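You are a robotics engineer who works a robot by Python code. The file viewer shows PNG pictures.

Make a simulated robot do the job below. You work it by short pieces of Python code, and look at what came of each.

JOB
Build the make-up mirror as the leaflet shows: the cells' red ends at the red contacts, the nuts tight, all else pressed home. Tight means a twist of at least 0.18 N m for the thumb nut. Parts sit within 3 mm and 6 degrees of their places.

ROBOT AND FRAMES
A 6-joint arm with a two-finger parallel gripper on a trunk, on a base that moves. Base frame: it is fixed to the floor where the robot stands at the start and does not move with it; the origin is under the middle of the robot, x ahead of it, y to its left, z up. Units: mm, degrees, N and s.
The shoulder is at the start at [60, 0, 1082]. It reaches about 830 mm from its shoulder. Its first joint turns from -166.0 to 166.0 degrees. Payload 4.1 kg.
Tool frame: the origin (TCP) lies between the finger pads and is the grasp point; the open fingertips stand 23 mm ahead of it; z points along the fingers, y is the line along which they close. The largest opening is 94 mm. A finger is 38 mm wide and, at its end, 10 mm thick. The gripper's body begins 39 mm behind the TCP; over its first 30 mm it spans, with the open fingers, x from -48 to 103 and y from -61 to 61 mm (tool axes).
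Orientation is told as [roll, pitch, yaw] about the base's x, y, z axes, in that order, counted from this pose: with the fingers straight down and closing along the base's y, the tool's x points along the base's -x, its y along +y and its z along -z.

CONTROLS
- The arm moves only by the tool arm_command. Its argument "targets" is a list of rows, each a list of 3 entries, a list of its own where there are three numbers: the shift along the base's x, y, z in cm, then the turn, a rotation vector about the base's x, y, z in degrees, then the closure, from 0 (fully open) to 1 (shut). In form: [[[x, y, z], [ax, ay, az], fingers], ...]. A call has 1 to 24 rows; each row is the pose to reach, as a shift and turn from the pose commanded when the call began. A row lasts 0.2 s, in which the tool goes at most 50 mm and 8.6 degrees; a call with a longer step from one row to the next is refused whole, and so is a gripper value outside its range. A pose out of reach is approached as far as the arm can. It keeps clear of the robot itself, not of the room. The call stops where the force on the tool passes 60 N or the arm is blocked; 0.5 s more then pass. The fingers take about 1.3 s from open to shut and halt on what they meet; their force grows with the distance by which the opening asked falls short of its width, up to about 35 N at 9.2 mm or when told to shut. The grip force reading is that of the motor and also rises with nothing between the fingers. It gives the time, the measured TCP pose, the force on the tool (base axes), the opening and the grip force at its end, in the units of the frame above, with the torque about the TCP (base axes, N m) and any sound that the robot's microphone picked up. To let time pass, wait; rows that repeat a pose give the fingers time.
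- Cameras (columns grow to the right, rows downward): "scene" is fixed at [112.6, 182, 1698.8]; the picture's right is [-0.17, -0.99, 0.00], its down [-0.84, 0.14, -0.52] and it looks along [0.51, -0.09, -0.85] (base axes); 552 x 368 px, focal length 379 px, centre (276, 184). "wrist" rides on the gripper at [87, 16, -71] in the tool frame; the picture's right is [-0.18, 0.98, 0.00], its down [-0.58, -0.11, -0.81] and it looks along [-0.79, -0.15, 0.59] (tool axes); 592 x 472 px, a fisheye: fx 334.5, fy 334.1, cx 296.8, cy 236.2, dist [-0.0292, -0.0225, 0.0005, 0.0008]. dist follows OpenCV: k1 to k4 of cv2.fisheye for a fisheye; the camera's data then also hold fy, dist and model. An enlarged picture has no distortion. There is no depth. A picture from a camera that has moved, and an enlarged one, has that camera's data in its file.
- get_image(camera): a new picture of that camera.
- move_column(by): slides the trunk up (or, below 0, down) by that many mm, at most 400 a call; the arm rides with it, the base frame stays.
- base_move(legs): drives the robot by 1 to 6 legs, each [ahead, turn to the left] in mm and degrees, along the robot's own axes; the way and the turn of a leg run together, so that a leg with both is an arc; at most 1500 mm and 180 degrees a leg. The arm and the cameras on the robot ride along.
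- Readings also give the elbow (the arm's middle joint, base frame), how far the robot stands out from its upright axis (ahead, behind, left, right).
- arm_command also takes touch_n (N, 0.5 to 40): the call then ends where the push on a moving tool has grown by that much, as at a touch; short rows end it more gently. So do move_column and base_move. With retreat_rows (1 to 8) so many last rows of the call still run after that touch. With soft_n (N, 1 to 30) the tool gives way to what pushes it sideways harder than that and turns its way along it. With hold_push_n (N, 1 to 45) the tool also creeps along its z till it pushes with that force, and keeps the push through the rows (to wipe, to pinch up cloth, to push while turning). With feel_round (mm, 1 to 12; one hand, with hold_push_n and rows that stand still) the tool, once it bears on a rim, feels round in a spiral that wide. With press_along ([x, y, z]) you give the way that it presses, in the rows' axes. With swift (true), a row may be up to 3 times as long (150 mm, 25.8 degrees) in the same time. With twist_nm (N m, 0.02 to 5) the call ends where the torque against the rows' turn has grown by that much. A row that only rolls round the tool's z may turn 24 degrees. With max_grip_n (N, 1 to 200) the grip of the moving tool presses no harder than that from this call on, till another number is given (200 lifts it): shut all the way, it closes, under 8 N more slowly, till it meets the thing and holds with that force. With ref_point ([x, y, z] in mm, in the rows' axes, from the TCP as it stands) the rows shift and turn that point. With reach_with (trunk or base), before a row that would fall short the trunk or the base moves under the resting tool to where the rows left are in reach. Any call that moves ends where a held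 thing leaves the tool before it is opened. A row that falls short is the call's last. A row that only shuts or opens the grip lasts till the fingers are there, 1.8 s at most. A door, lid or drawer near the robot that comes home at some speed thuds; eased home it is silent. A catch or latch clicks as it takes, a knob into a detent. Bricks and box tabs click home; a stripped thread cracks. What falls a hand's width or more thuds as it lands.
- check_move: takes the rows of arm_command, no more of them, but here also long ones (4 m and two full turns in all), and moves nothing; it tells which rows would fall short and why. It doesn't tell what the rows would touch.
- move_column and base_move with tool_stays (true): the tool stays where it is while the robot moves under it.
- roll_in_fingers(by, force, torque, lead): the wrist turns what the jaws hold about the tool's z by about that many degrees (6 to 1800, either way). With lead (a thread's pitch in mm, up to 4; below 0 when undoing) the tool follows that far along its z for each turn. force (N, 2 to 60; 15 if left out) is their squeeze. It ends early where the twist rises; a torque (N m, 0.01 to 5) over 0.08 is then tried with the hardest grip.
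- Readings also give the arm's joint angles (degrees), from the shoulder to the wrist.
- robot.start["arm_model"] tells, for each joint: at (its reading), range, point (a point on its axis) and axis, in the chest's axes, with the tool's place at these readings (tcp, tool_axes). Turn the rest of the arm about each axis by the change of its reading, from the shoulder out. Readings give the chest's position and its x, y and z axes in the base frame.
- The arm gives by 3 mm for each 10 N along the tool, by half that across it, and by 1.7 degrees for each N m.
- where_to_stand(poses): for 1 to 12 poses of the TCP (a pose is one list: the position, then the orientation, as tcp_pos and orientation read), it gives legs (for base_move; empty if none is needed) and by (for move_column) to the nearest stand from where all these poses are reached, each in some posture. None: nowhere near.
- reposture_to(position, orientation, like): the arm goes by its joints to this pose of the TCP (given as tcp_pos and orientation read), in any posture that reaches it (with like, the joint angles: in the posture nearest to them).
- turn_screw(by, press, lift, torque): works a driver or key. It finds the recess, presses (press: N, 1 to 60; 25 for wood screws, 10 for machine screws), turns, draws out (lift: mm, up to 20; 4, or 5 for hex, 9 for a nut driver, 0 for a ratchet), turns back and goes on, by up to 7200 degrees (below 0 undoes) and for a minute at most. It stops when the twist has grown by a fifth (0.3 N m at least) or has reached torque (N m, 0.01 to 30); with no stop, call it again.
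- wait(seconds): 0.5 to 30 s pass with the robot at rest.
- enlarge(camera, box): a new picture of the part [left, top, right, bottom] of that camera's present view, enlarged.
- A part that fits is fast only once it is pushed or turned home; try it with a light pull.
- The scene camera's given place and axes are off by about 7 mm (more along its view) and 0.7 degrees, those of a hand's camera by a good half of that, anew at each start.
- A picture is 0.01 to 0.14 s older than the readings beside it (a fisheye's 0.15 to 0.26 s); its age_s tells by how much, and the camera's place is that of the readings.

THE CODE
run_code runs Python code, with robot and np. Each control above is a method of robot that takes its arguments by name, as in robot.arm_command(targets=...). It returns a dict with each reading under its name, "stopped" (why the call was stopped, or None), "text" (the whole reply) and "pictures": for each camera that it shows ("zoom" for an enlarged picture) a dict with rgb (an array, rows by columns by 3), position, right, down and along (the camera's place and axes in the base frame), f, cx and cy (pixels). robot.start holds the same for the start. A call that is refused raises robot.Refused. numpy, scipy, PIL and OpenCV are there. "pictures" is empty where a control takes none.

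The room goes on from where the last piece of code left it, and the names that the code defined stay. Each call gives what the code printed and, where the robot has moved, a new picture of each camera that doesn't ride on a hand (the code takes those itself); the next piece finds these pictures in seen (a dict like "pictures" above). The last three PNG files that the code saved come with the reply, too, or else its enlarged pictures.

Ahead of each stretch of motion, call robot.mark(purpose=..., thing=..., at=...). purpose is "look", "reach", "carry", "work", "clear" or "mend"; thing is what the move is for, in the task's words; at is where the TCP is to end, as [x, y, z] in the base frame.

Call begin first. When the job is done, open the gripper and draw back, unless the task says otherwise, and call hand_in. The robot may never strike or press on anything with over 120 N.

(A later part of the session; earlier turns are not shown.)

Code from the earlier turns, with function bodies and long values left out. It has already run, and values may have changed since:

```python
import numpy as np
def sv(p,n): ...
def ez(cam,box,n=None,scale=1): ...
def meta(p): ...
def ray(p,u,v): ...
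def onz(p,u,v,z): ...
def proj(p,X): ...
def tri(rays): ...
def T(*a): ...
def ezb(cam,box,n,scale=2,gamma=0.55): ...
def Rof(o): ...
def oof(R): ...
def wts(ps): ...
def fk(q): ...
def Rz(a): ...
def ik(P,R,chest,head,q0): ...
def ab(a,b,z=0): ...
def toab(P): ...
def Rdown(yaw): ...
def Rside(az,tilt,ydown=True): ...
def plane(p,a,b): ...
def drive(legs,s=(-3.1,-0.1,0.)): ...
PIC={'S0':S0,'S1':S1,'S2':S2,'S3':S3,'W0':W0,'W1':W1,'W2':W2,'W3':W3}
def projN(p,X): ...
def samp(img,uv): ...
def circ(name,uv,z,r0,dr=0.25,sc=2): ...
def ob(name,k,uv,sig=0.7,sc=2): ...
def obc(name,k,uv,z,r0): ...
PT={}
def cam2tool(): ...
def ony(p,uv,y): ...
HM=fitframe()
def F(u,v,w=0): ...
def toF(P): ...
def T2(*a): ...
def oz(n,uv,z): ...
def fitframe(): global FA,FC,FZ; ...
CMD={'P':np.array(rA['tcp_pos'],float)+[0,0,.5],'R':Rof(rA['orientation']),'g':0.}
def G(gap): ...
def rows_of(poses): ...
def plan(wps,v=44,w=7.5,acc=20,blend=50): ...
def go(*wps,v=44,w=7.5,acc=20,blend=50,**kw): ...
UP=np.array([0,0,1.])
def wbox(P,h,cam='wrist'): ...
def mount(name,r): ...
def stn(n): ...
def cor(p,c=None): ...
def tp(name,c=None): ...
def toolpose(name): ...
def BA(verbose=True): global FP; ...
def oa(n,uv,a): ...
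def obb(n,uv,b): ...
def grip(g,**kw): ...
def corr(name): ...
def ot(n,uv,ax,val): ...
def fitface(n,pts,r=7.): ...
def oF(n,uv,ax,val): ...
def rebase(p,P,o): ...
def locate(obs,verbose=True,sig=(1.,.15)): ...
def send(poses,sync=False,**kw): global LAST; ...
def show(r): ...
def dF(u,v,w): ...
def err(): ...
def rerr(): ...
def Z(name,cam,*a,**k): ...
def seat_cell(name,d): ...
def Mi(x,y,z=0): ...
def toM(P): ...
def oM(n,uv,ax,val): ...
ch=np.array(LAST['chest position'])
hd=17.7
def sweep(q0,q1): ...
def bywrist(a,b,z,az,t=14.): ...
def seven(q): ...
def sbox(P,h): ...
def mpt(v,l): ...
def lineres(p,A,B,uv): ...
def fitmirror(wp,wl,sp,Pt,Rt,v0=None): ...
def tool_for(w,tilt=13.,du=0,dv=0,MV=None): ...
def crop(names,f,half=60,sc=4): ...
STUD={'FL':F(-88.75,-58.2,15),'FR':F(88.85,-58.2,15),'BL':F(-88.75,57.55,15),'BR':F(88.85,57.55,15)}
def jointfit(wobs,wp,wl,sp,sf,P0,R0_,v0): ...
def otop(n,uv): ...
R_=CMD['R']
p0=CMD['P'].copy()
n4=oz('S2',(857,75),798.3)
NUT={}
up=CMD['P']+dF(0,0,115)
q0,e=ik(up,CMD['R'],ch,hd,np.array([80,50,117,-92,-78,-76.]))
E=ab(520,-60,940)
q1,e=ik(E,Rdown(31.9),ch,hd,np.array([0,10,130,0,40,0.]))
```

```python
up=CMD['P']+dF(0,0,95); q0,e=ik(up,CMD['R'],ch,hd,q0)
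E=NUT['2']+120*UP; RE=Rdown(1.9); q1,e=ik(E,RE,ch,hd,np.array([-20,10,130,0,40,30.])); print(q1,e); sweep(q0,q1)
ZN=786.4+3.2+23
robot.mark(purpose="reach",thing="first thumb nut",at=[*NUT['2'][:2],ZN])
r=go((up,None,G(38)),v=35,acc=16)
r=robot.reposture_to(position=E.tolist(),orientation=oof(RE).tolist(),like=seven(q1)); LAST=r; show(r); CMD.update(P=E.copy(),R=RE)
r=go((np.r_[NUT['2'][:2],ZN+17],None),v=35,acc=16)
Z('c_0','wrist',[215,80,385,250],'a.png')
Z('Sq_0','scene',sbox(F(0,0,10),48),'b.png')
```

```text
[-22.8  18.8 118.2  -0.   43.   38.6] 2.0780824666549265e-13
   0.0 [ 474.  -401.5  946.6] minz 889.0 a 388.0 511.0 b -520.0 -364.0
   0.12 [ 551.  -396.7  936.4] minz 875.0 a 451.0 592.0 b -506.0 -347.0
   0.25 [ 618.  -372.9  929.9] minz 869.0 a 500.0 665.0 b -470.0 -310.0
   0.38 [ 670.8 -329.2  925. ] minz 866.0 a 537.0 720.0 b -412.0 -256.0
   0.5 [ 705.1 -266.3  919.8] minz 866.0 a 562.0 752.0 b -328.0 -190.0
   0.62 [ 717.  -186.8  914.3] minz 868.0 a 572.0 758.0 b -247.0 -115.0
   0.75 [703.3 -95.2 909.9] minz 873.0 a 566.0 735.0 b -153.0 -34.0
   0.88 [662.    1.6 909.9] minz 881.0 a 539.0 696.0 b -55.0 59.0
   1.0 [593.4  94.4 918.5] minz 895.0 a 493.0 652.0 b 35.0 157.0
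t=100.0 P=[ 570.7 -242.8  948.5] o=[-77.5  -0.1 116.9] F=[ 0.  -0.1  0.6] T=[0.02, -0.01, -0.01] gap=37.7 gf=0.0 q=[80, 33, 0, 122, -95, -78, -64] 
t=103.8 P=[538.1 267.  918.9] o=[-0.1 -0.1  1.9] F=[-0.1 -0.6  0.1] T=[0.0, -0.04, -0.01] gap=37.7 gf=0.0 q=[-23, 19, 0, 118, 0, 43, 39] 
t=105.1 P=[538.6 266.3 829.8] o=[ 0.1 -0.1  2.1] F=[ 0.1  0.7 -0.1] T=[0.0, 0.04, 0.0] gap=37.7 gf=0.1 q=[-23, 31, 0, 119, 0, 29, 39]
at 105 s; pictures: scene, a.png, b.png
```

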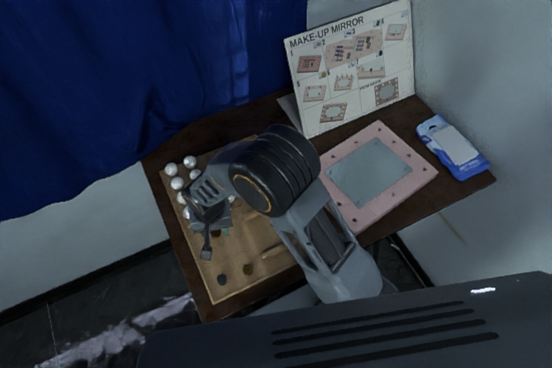

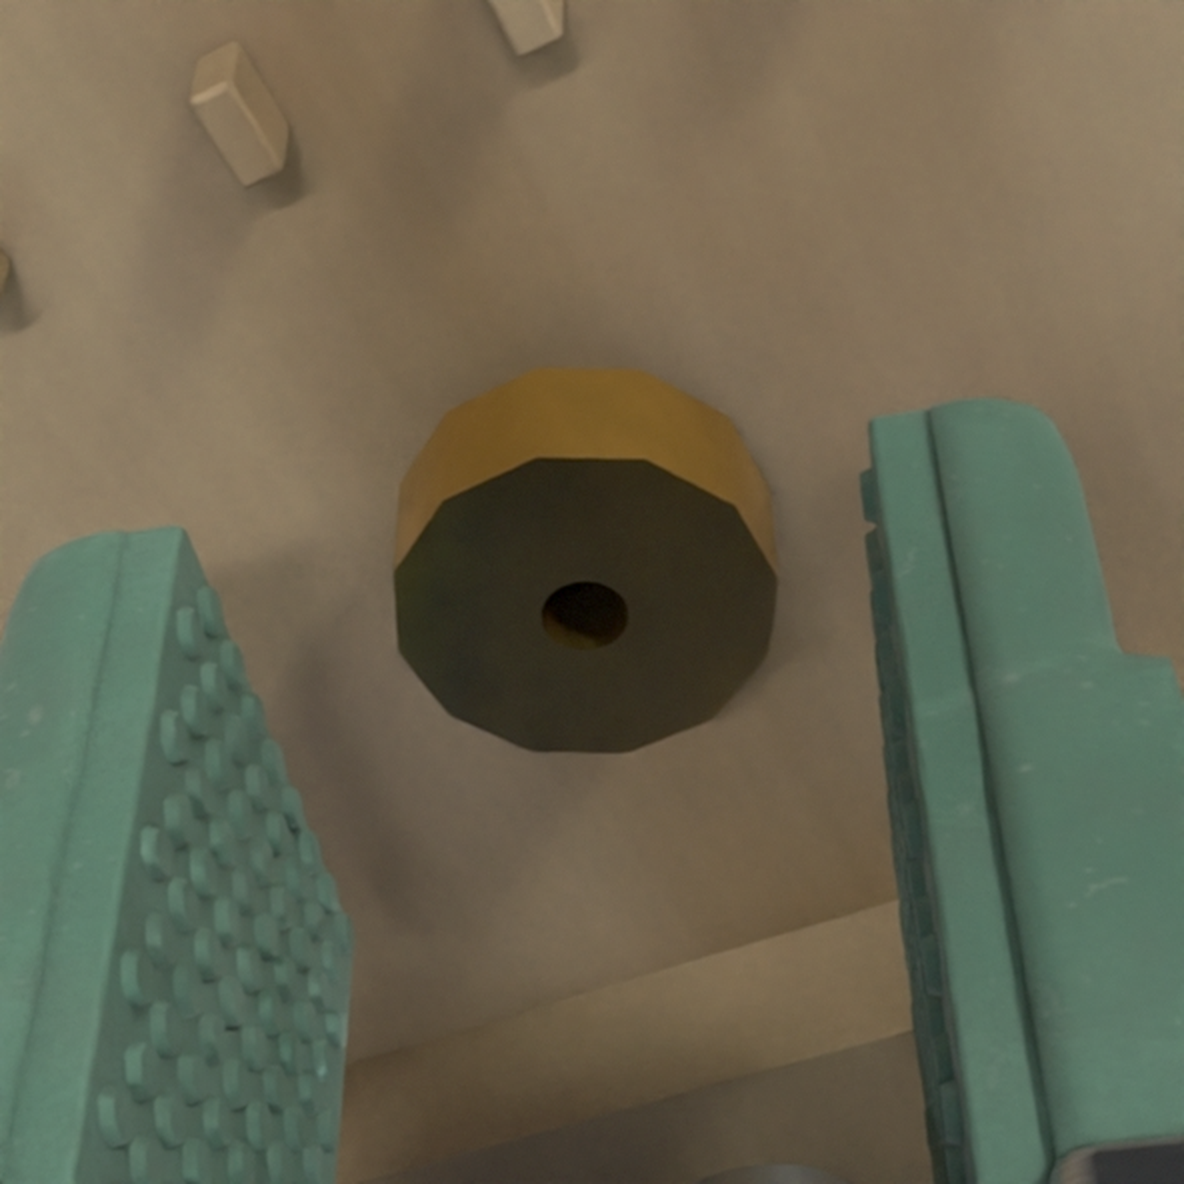

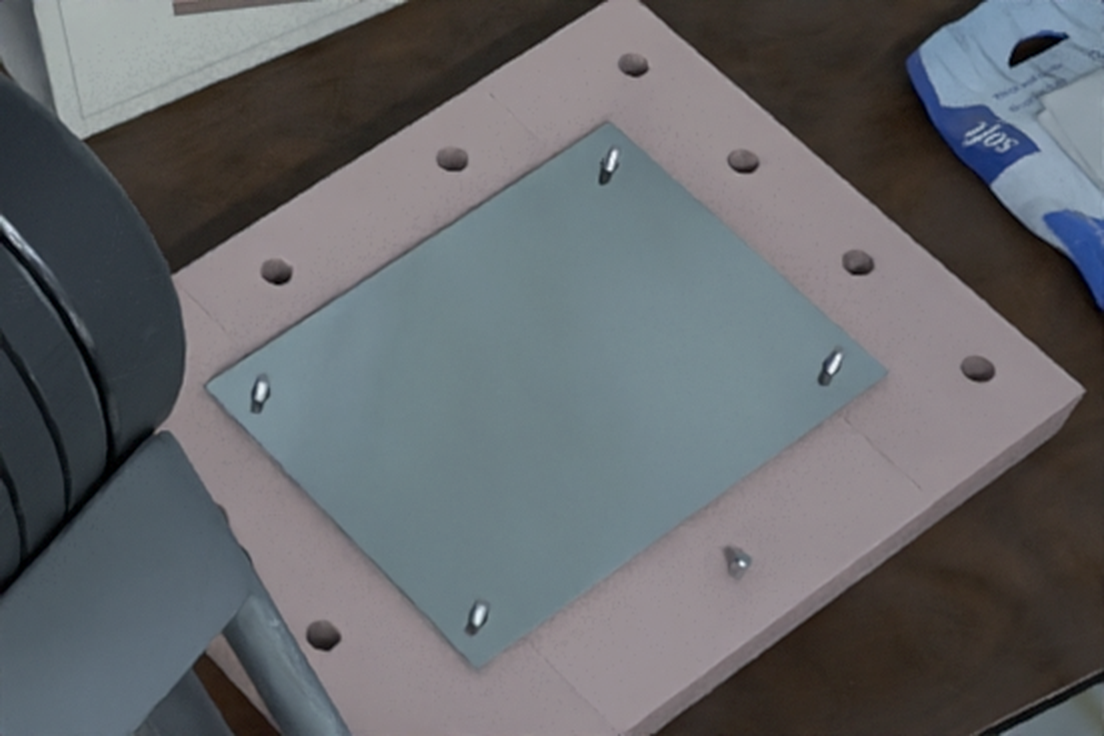

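```python
vs=[(538,458),(645,460),(735,506),(778,580),(770,654),(714,721),(625,753),(531,751),(450,715),(398,649),(394,574),(442,501)]
P,R=toolpose('c_0'); print(P,CMD['P'])
zt=P[2]-798.6
V=np.array([ot('c_0',uv,2,zt) for uv in vs]); c=V.mean(0); print(zt,c,np.linalg.norm(V-c,axis=1).round(2),np.degrees(np.arctan2(V[:,1]-c[1],V[:,0]-c[0]))%30)
print('height',[ot('c_0',uv,0,V[i][0]) for i,uv in [(0,(540,369)),(1,(641,370))]])
cc,rr=circ('c_0',(585,616),798.6,2.75); print(onz(cor(PIC['c_0']),*cc,798.6),NUT['2'],PT['n2'],rr)
```

```text
[538.8 266.7 829.5] [538.5 266.6 829.6]
30.874827899667935 [ 1.   0.6 30.9] [12.6 12.6 12.6 12.6 12.7 12.9 12.7 12.7 12.6 12.6 12.6 12.7] [27.2 26.8 27.  27.1 25.5 26.8 27.4 27.4 27.  27.7 26.4 26.4]
height [array([13.5,  0.1, 39.8]), array([12.2,  6.3, 39.9])]
[537.9 267.3 798.6] [538.5 266.6 798.5] [538.3 267.1 798.7] 2.8377886044956986
at 105 s; pictures: none, as the robot has not moved
```

```python
p0=CMD['P']+R@np.array([.75,.6,0]); p0[2]=ZN
r=go((p0,Rdown(-10)),v=14,acc=10)
r=grip(1.0)
Z('d_0','wrist',[215,95,375,255],'a.png')
if 22<r['finger_gap']<26:
    S=STUD['FL']; robot.mark(purpose="carry",thing="first thumb nut",at=(S+26*UP).tolist())
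    r=go((p0+75*UP,None),(S+80*UP,Rdown(-10)),(S+(26.2+20)*UP,None),blend=45)
    Z('e_0','wrist',[215,60,385,230],'b.png'); Z('e_1','wrist',[100,0,520,280],'c.png')
```

```text
t=106.2 P=[537.4 266.7 811.7] o=[  0.   -0.1 -10. ] F=[ 0.2 -0.4  0. ] T=[0.02, 0.04, -0.01] gap=37.7 gf=0.1 q=[-23, 34, 0, 119, 0, 27, 51] 
t=107.1 P=[537.4 266.7 811.2] o=[  0.   -0.1 -10. ] F=[ 0.4 -0.6 -0.1] T=[0.02, -0.02, 0.02] gap=22.8 gf=34.7 q=[-23, 34, 0, 119, 0, 27, 51] ['mean force: [-0.08, 0.33, 0.03]']
t=110.1 P=[ 556.9 -121.4  872.2] o=[  0.   -0.1 -10. ] F=[ 0.8 -0.3 -0.3] T=[0.02, 0.02, 0.02] gap=22.8 gf=35.3 q=[41, 19, 0, 130, 0, 31, -13]
at 110 s; pictures: scene, a.png, b.png, c.png
```

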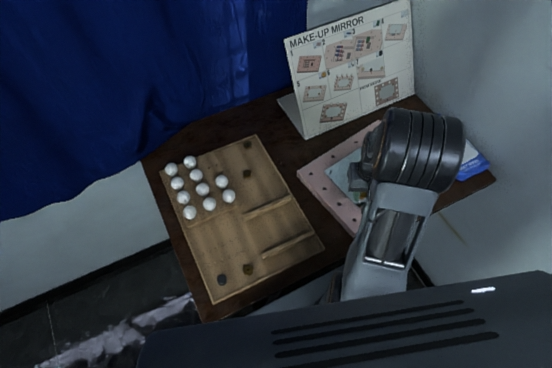

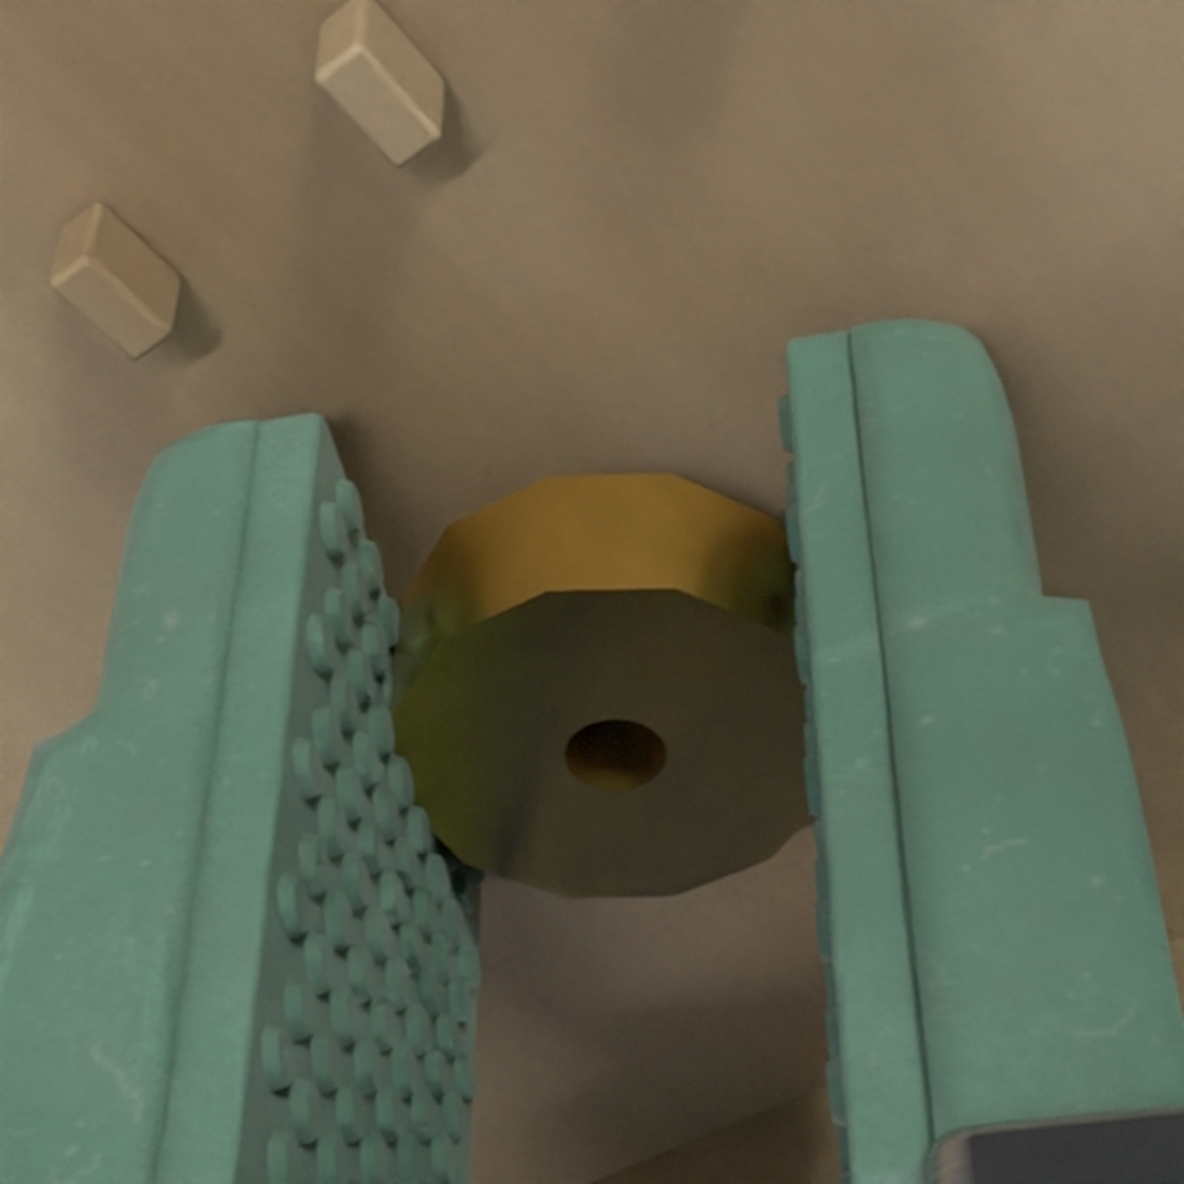

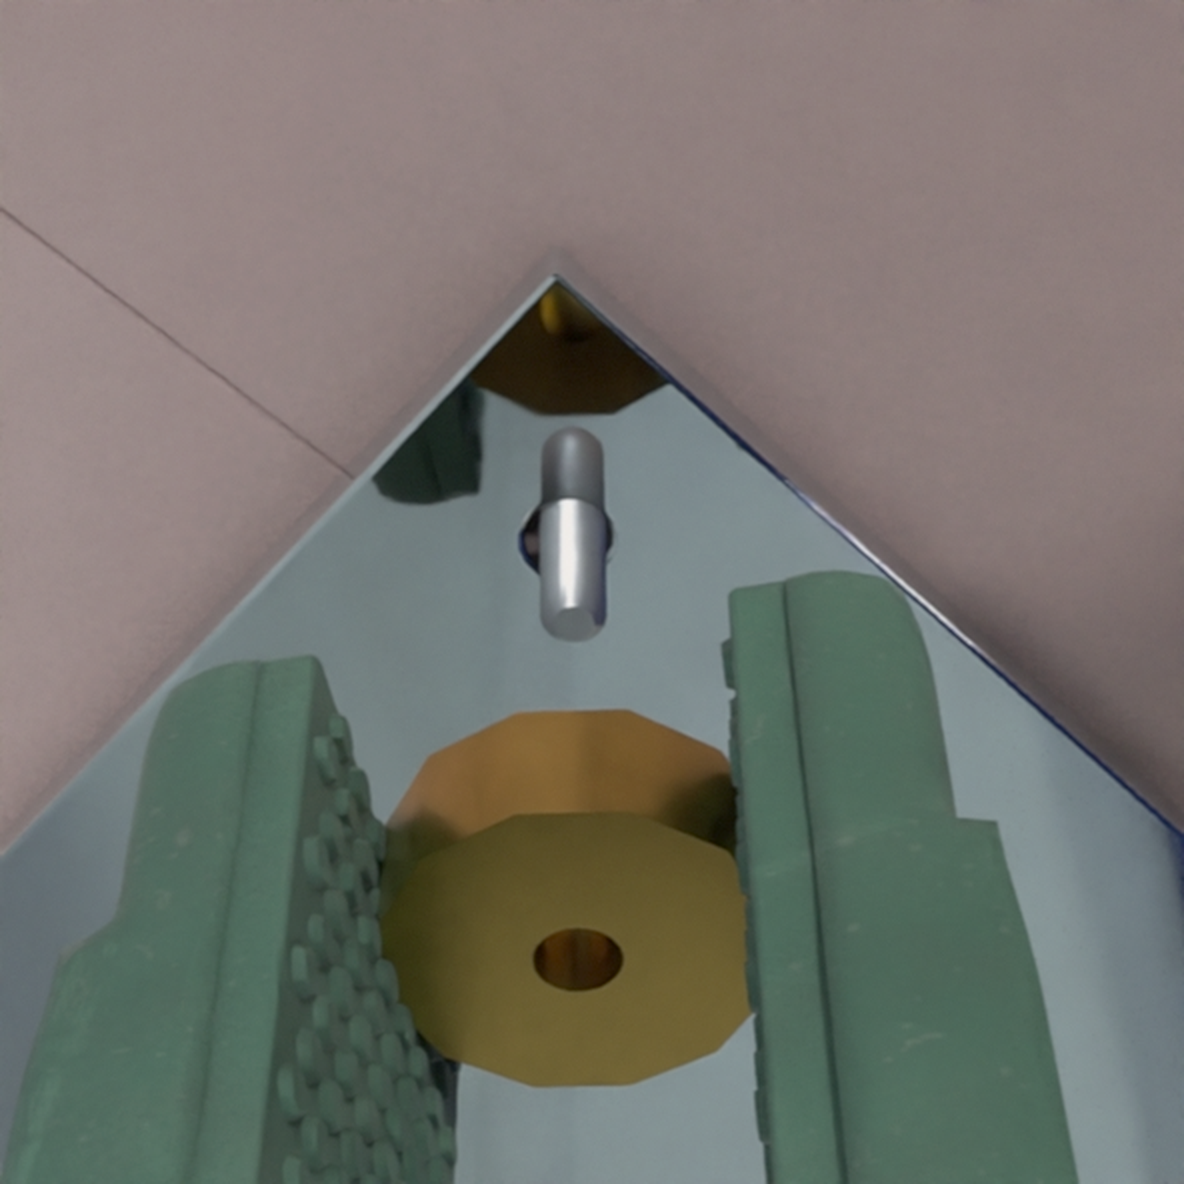

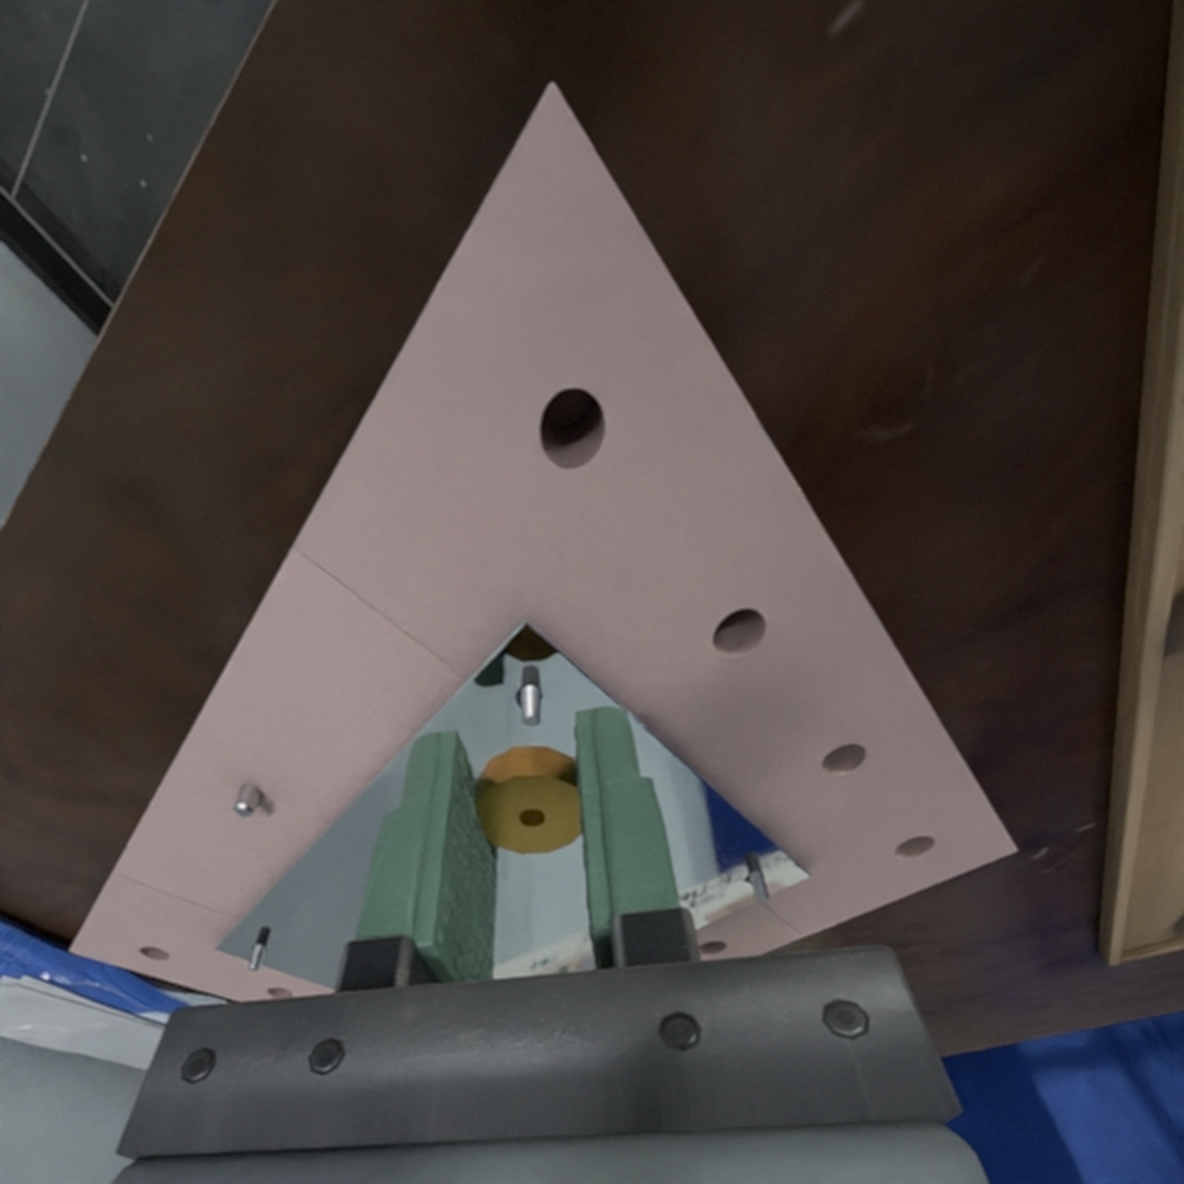

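```python
def visible(name,X):
    P,R=toolpose(name); t=tp(name); o=t['position']; x=R.T@(np.array(X)-P); d=x-o; g=LAST['finger_gap']
    s=np.linspace(0,1,200)[:,None]; q=o+s*d
    body=(np.abs(q[:,1])<50)&(q[:,2]<-36)&(q[:,0]<36)
    fing=(np.abs(q[:,1])<g/2+19)&(np.abs(q[:,0])<24)&(q[:,2]<28)
    return not (body|fing).any()
def holes_in(name,skip=()):
    p=cor(PIC[name]); out=[]
    for k in HM:
        if k in skip: continue
        X=PT[k]
        if (X-p['position'])@p['along']<20 or not visible(name,X): continue
        ring=projN(p,X+8*np.array([[1,0,0],[-1,0,0],[0,1,0],[0,-1,0]]))
        if ring.min()<2 or ring.max()>590: continue
        c,rr=circ(name,projN(p,X)*2,FZ,6.2,dr=.1)
        if abs(rr-6.2)<.35: out.append((name,c*2,X))
        print(k,round(rr,2),(c-projN(p,X)).round(1),end=' | ')
    print(); return out
obs=holes_in('e_1')
P,R=locate(obs+[('e_0',(575,623),STUD['FL'])],sig=(.7,.12)); print(toF(P),oof(R),toF(CMD['P']))
print('stud in tool',R.T@(STUD['FL']-P), ot('e_0',(575,623),2,(R.T@(STUD['FL']-P))[2]))
vs=[(513,816),(631,813),(722,848),(722,1048),(634,1084),(532,1086),(446,1060),(423,857)]
for zt in (13,14,15):
    V=np.array([ot('e_0',uv,2,zt) for uv in vs]); c=ot('e_0',(578,960),2,zt); print(zt,c,np.linalg.norm(V-c,axis=1).mean().round(2))
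# the nut's far bottom edge seen in the mirror
def mir(n,uv):
    o,d=ray(cor(PIC[n]),uv[0]/2,uv[1]/2); z=FZ+4; X=o+d*(z-o[2])/d[2]; return X,d*[1,1,-1]
def intool(od): return R.T@(od[0]-P),R.T@od[1]
for a,b in [((541,414),(532,1086)),((614,413),(634,1084))]:
    o,d=intool(mir('e_0',a)); o2,d2=ray(tp('e_0'),b[0]/2,b[1]/2)
    t=np.linalg.lstsq(np.c_[d,-d2,[0,0,-1]][:,:2],o2+[0,0,9]-o,rcond=None)[0]; print('vertex bottom',o+t[0]*d,'top',o2+t[1]*d2)
```

```text
hFL 6.15 [-1.5  0.1] | hL2 5.95 [-1.5 -0.6] | hL3 5.81 [-1.5 -0.7] | hBL 5.83 [-1.7 -0.5] | 
st [0.46, 0.23, -0.18, -0.01, 0.03, 0.02] res [0.1, -0.4, 0.3, 0.2, 0.1, 0.2]
[-89.  -58.3  62.1] [ 0.  -0.1 -9.9] [-88.8 -58.2  61.2]
stud in tool [-0.2 -0.1 47.1] [-0.1 -0.2 47.1]
13 [ 0.6  0.  13. ] 12.57
14 [-0.5 -0.2 14. ] 12.71
15 [-1.5 -0.3 15. ] 12.86
vertex bottom [-11.8  -5.2  22.8] top [-11.8  -5.4  13.8]
vertex bottom [-12.9   1.4  22.9] top [-12.9   1.4  13.9]
at 110 s; pictures: none, as the robot has not moved
```

```python
p0=CMD['P']+R@np.array([.2,0,0]); zc0=CMD['P'][2]-P[2]
r=go((p0-17*UP,None),v=10,acc=9)
r=go((p0-34*UP,None),v=2.5,acc=3,touch_n=4); print(toF(CMD['P']),'went',p0[2]-CMD['P'][2])
Z('f_0','wrist',[215,95,375,255],'a.png')
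```

```text
t=111.2 P=[ 557.6 -120.3  854.3] o=[  0.   -0.1 -10. ] F=[ 0.   0.7 -0.4] T=[0.0, -0.04, 0.0] gap=22.8 gf=34.7 q=[41, 22, 0, 130, 0, 28, -13] 
t=113.0 P=[ 557.2 -120.9  844.6] o=[  0.   -0.1 -10. ] F=[-0.7 -0.1 -0.8] T=[-0.03, -0.03, 0.0] gap=22.8 gf=35.5 q=[41, 23, 0, 130, 0, 27, -13] ["stopped in row 6: the force on the tool changed by as much as was asked; the commanded pose now lies on the row's line, as far along as the tool got"]
[-88.9 -58.4  34.2] went 26.996329146052176
at 113 s; pictures: scene, a.png
```

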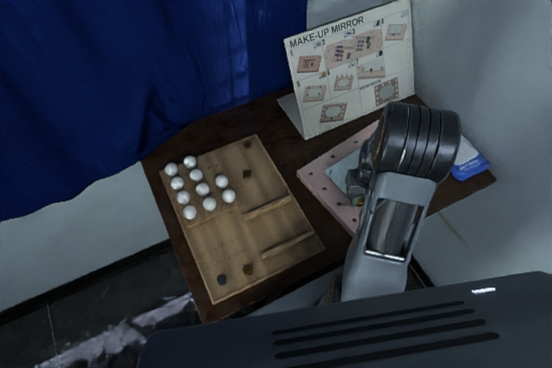

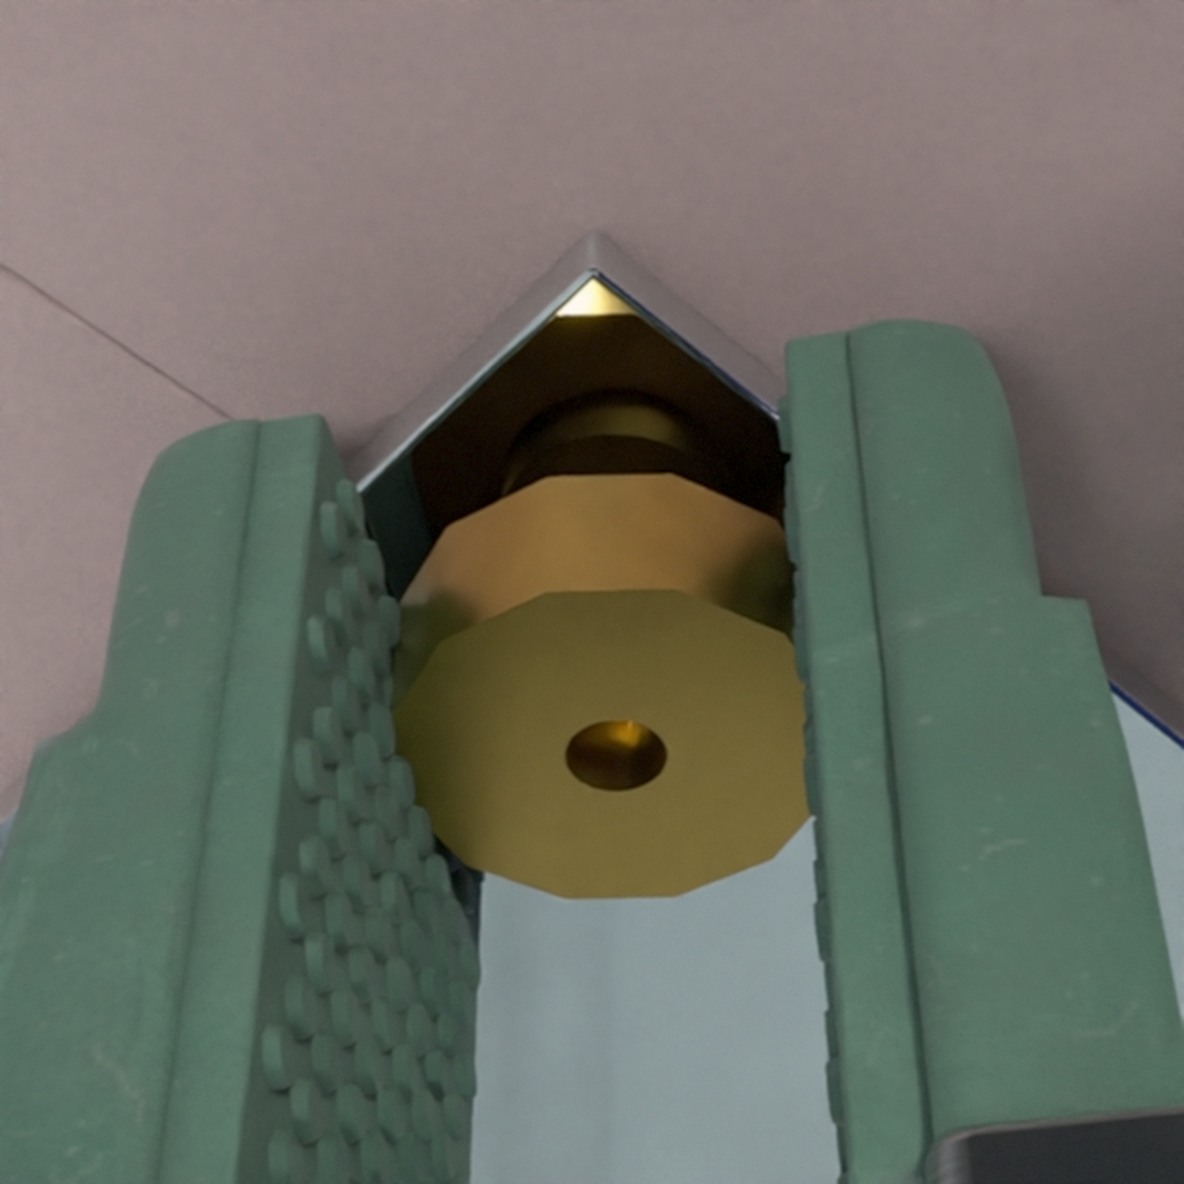

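```python
robot.mark(purpose="work",thing="first thumb nut, turn tight",at=(CMD['P']-5*UP).tolist())
def roll(by=1800,torque=.26,force=15,lead=.8):
    global LAST
    r=robot.roll_in_fingers(by=by,force=force,torque=torque,lead=lead); LAST=r; show(r)
    CMD['P']=np.r_[CMD['P'][:2],r['tcp_pos'][2]]; CMD['R']=Rdown(r['orientation'][2]); CMD['g']=G(r['finger_gap']); return r
r=roll(); print(r['text']); print(toF(r['tcp_pos']))
Z('g_0','wrist',[215,95,375,255],'a.png')
```

```text
t=172.3 P=[ 558.6 -120.5  842. ] o=[  -0.5   -0.2 -170.3] F=[ 0.5  0.6 -0.6] T=[0.02, 0.01, 0.02] gap=36.4 gf=0.0 q=[41, 24, 0, 129, 1, 27, 146] ['mean force: [0.2, 0.13, 0.25]', 'fingers rolled: 1060.0', 'strokes: 7']
time_s: 172.3
tcp_pos: [558.6, -120.5, 842.0]
orientation: [-0.5, -0.2, -170.3]
ft_force: [0.5, 0.6, -0.6]
mean force: [0.2, 0.13, 0.25]
ft_torque: [0.02, 0.01, 0.02]
finger_gap: 36.4
grip_force: 0.0
joint angles: [40.8, 24.0, 0.0, 129.4, 0.8, 27.0, 146.4]
elbow: [392.5, -51.1, 1304.2]
trunk travel left (down, up): [-464.0, 126.0]
robot x, y, heading: [186.1, -8.6, 18.0]
stands out: [433.0, 258.0, 273.0, 281.0]
chest position: [184.4, -6.0, 1033.5]
chest axes: [[0.9528, 0.3038, 0.0], [-0.3038, 0.9528, 0.0], [0.0, 0.0, 1.0]]
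fingers rolled: 1060.0
strokes: 7
[-89.  -57.3  31.6]
at 172 s; pictures: scene, a.png
```

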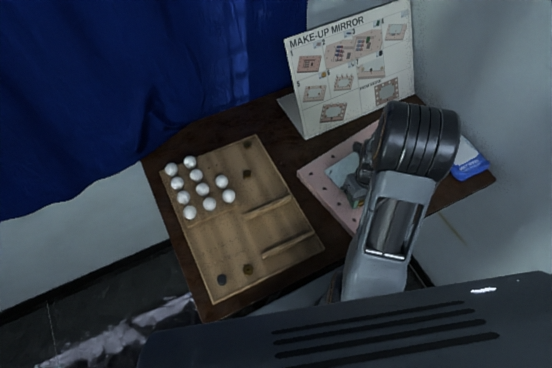

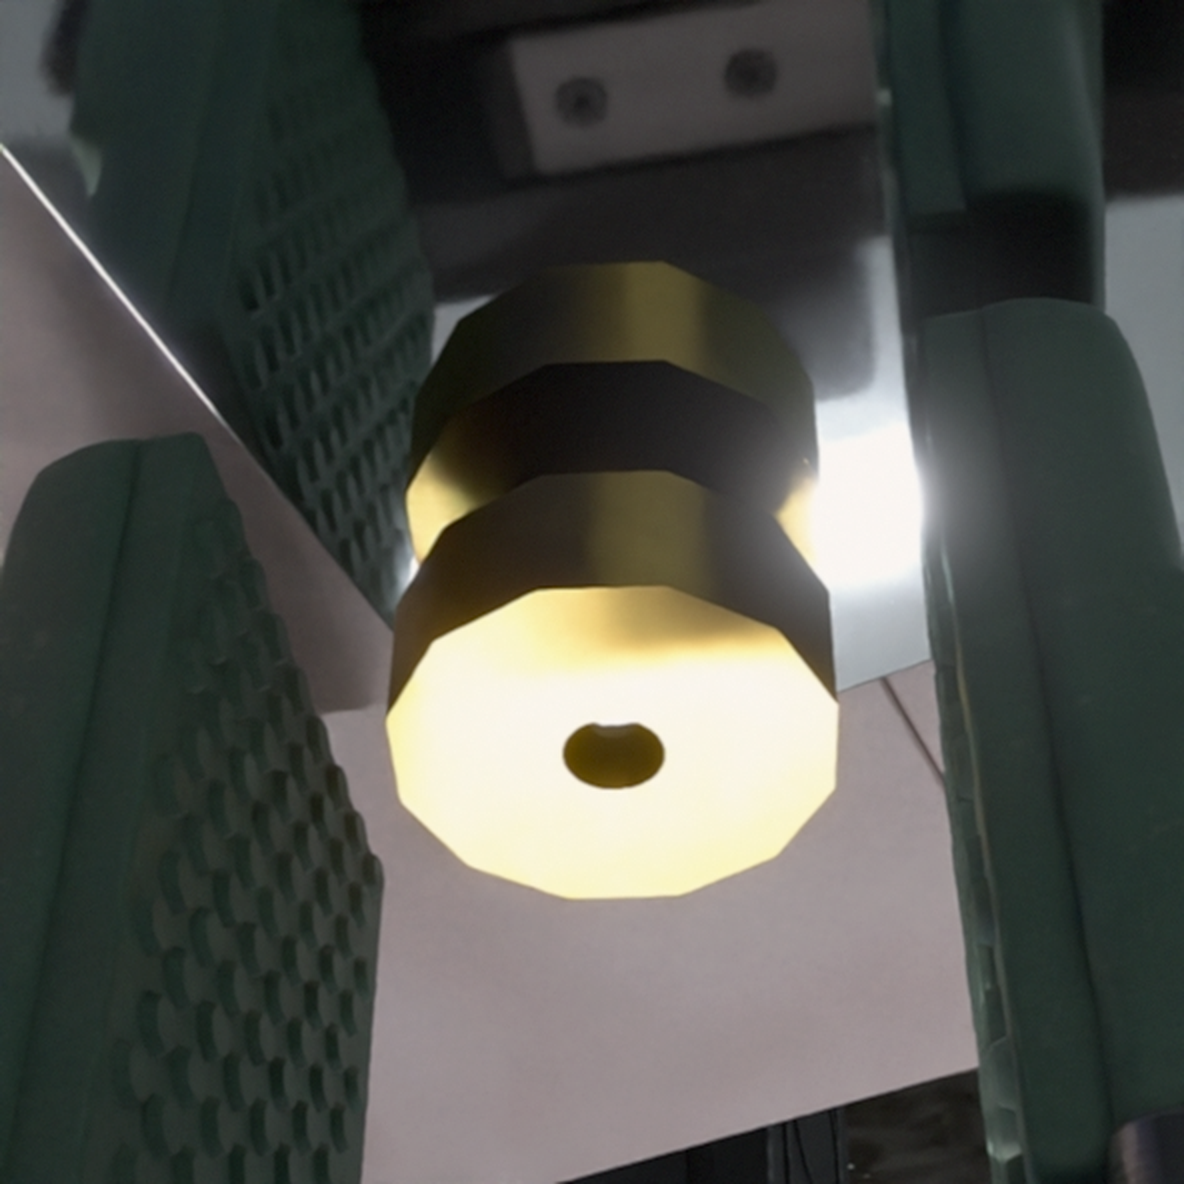

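```python
def ringgap(n,a,b):
    # a: a bottom corner of the nut's ring, b: the same corner in the mirror
    p=cor(PIC[n]); o,d=ray(p,a[0]/2,a[1]/2); X,d2=mir(n,b); Q,e=tri([(o,d),(X,d2)]); return Q[2]-FZ-4
print(ringgap('g_0',(668,471),(668,361)), ringgap('f_0',(671,473),(637,316)))
r=roll(); print(toF(r['tcp_pos']))
Z('h_0','wrist',[215,95,375,255],'a.png')
```

```text
4.686691878058923 6.912573341488155
t=233.1 P=[ 558.4 -121.   841.2] o=[  -0.5    0.2 -169.3] F=[-0.7  0.8  0.2] T=[-0.03, 0.0, 0.0] gap=37.5 gf=0.0 q=[41, 24, 0, 130, 1, 26, 145] ['mean force: [-0.01, -0.49, 0.24]', 'fingers rolled: 720.0', 'strokes: 7']
[-88.6 -57.7  30.8]
at 233 s; pictures: scene, a.png
```

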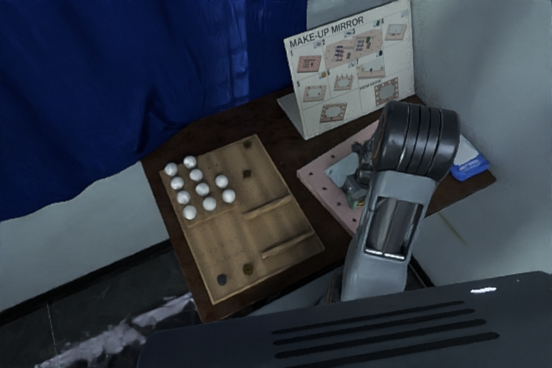

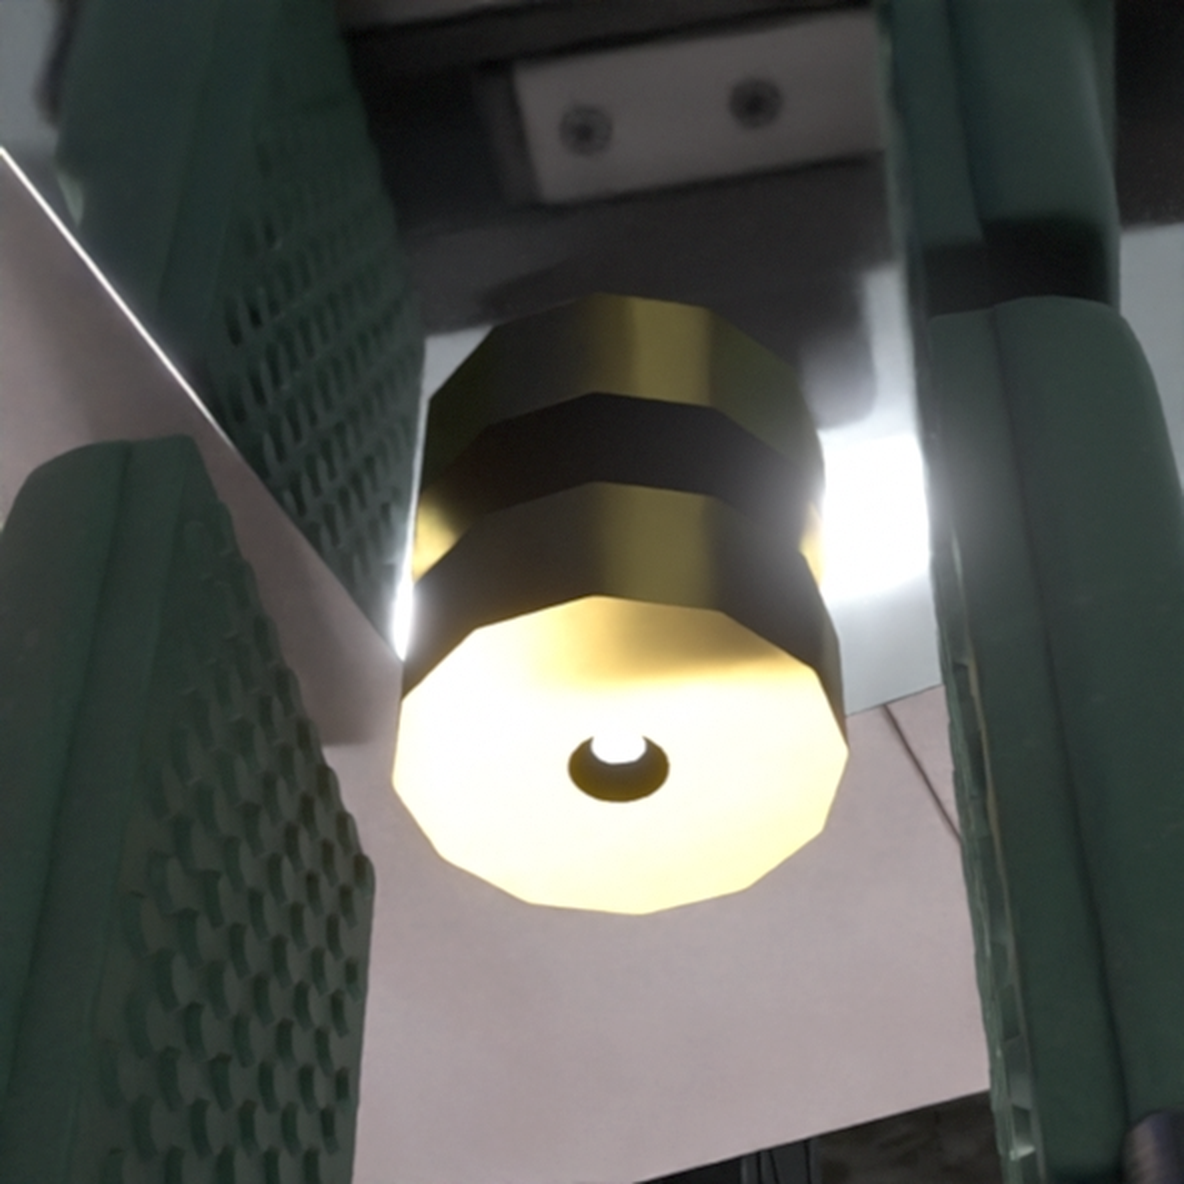

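```python
print(ringgap('h_0',(600,482),(598,392)))
def turn(deg,step,g=None,dz=0,**kw):
    n=int(np.ceil(abs(deg)/step)); g=CMD['g'] if g is None else g; global LAST
    rows=[[[0,0,dz/10*(i+1)/n],[0,0,-deg*(i+1)/n],g] for i in range(n)]
    r=robot.arm_command(targets=rows,**kw); LAST=r; show(r)
    CMD['g']=g
    if r['stopped']: CMD['R']=Rz(r['orientation'][2]-oof(CMD['R'])[2])@CMD['R']
    else: CMD['R']=Rz(-deg)@CMD['R']; CMD['P']=CMD['P']+dz*UP
    return r
r=grip(1.0)
r=turn(20,2.5,twist_nm=.25)
Z('i_0','wrist',[215,95,375,255],'a.png')
```

```text
3.8334577330632555
t=233.8 P=[ 558.4 -121.1  841.1] o=[  -0.3    0.2 -169.2] F=[-0.1 -1.1 -0.3] T=[0.02, -0.04, 0.07] gap=23.1 gf=35.2 q=[41, 24, 0, 130, 1, 26, 145] ['mean force: [-0.1, -0.32, 0.84]']
t=234.6 P=[ 558.5 -121.   841.1] o=[  -0.2    0.2 -169.5] F=[-2.  -0.3  2.3] T=[0.01, 0.01, -0.06] gap=22.9 gf=34.9 q=[41, 24, 0, 130, 1, 26, 146] ['stopped in row 2: the torque grew by the amount asked; the commanded pose is now the measured one']
at 235 s; pictures: scene, a.png
```

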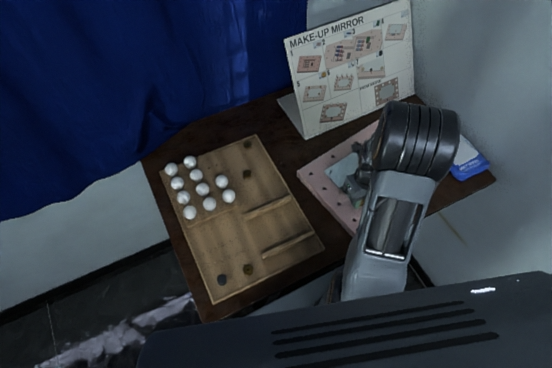

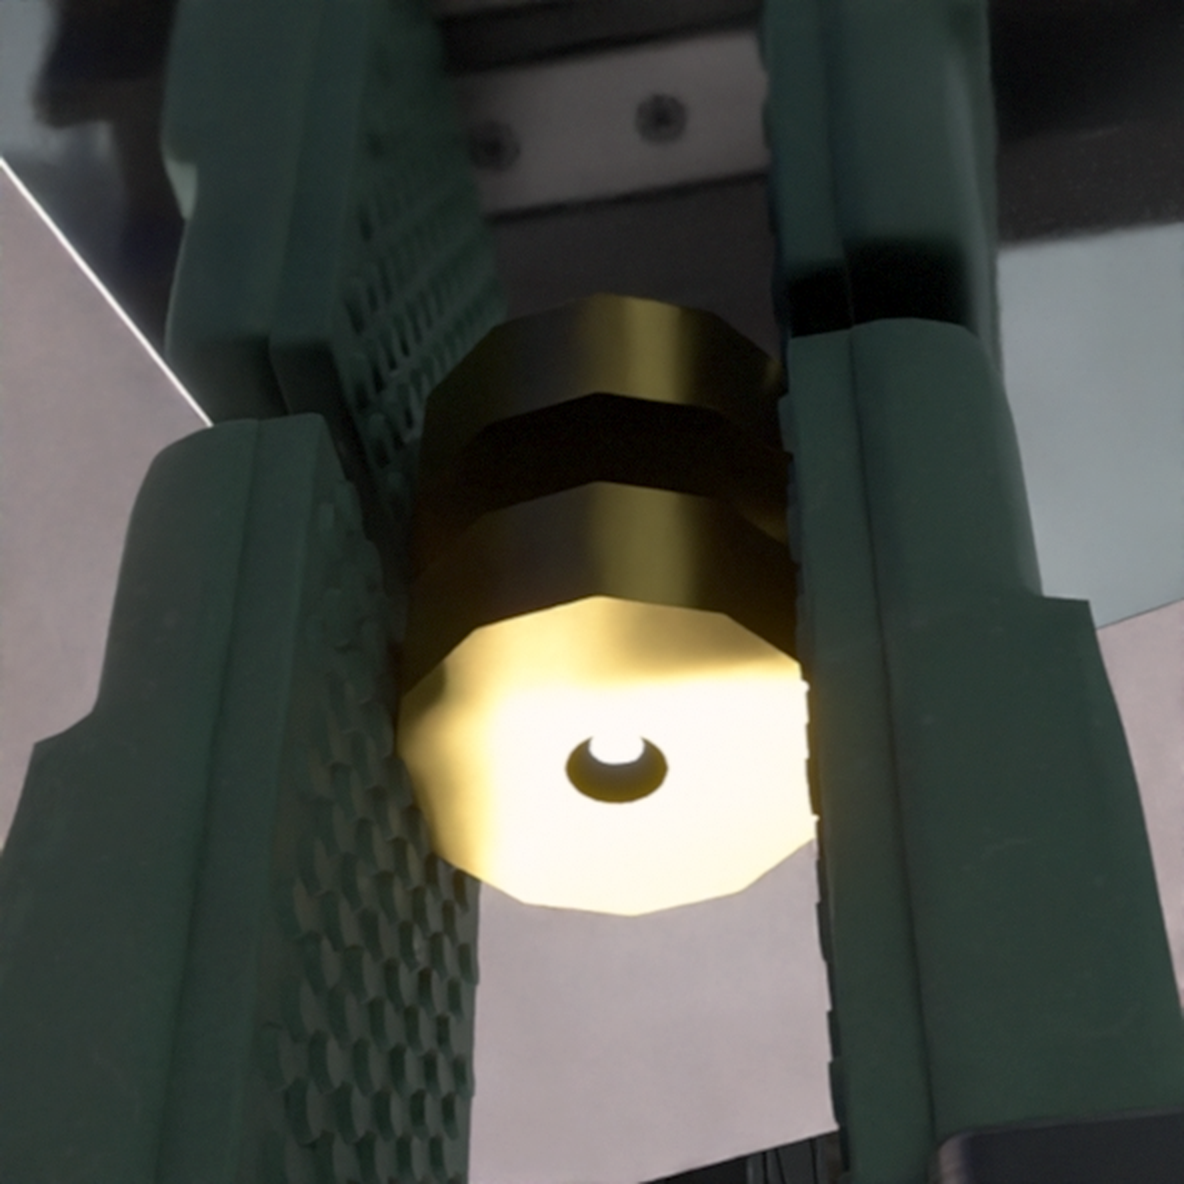

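```python
def holdturn(deg,n=4):
    global LAST
    r=robot.arm_command(targets=[[[0,0,0],[0,0,-deg],1.]]*n); LAST=r; show(r); CMD['R']=Rz(-deg)@CMD['R']; return r
CMD['P']=np.array(LAST['tcp_pos']); CMD['R']=Rof(LAST['orientation'])
r=holdturn(.7)
```

```text
t=235.5 P=[ 558.5 -121.   841.1] o=[  -0.2    0.2 -169.7] F=[ 1.3 -0.9 -0.5] T=[0.0, -0.04, 0.11] gap=22.8 gf=34.8 q=[41, 24, 0, 130, 1, 26, 146] ['mean force: [0.09, -0.6, 0.74]']
at 236 s; pictures: scene
```

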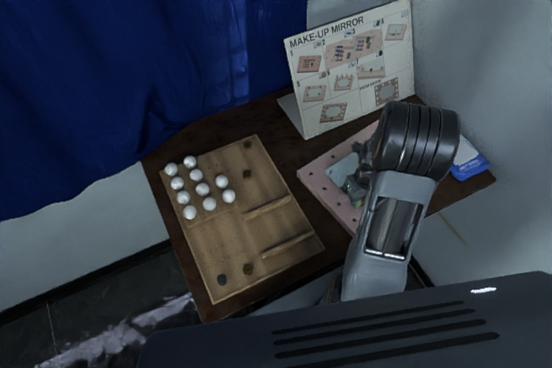

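```python
r=holdturn(.7)
Z('j_0','wrist',[215,95,375,255],'a.png')
```

```text
t=236.4 P=[ 558.5 -121.   841.1] o=[  -0.2    0.1 -170.4] F=[ 0.  -0.5  0.3] T=[0.04, -0.1, 0.11] gap=22.8 gf=34.9 q=[41, 24, 0, 130, 1, 26, 147] ['mean force: [-0.24, -0.31, 1.17]']
at 236 s; pictures: scene, a.png
```

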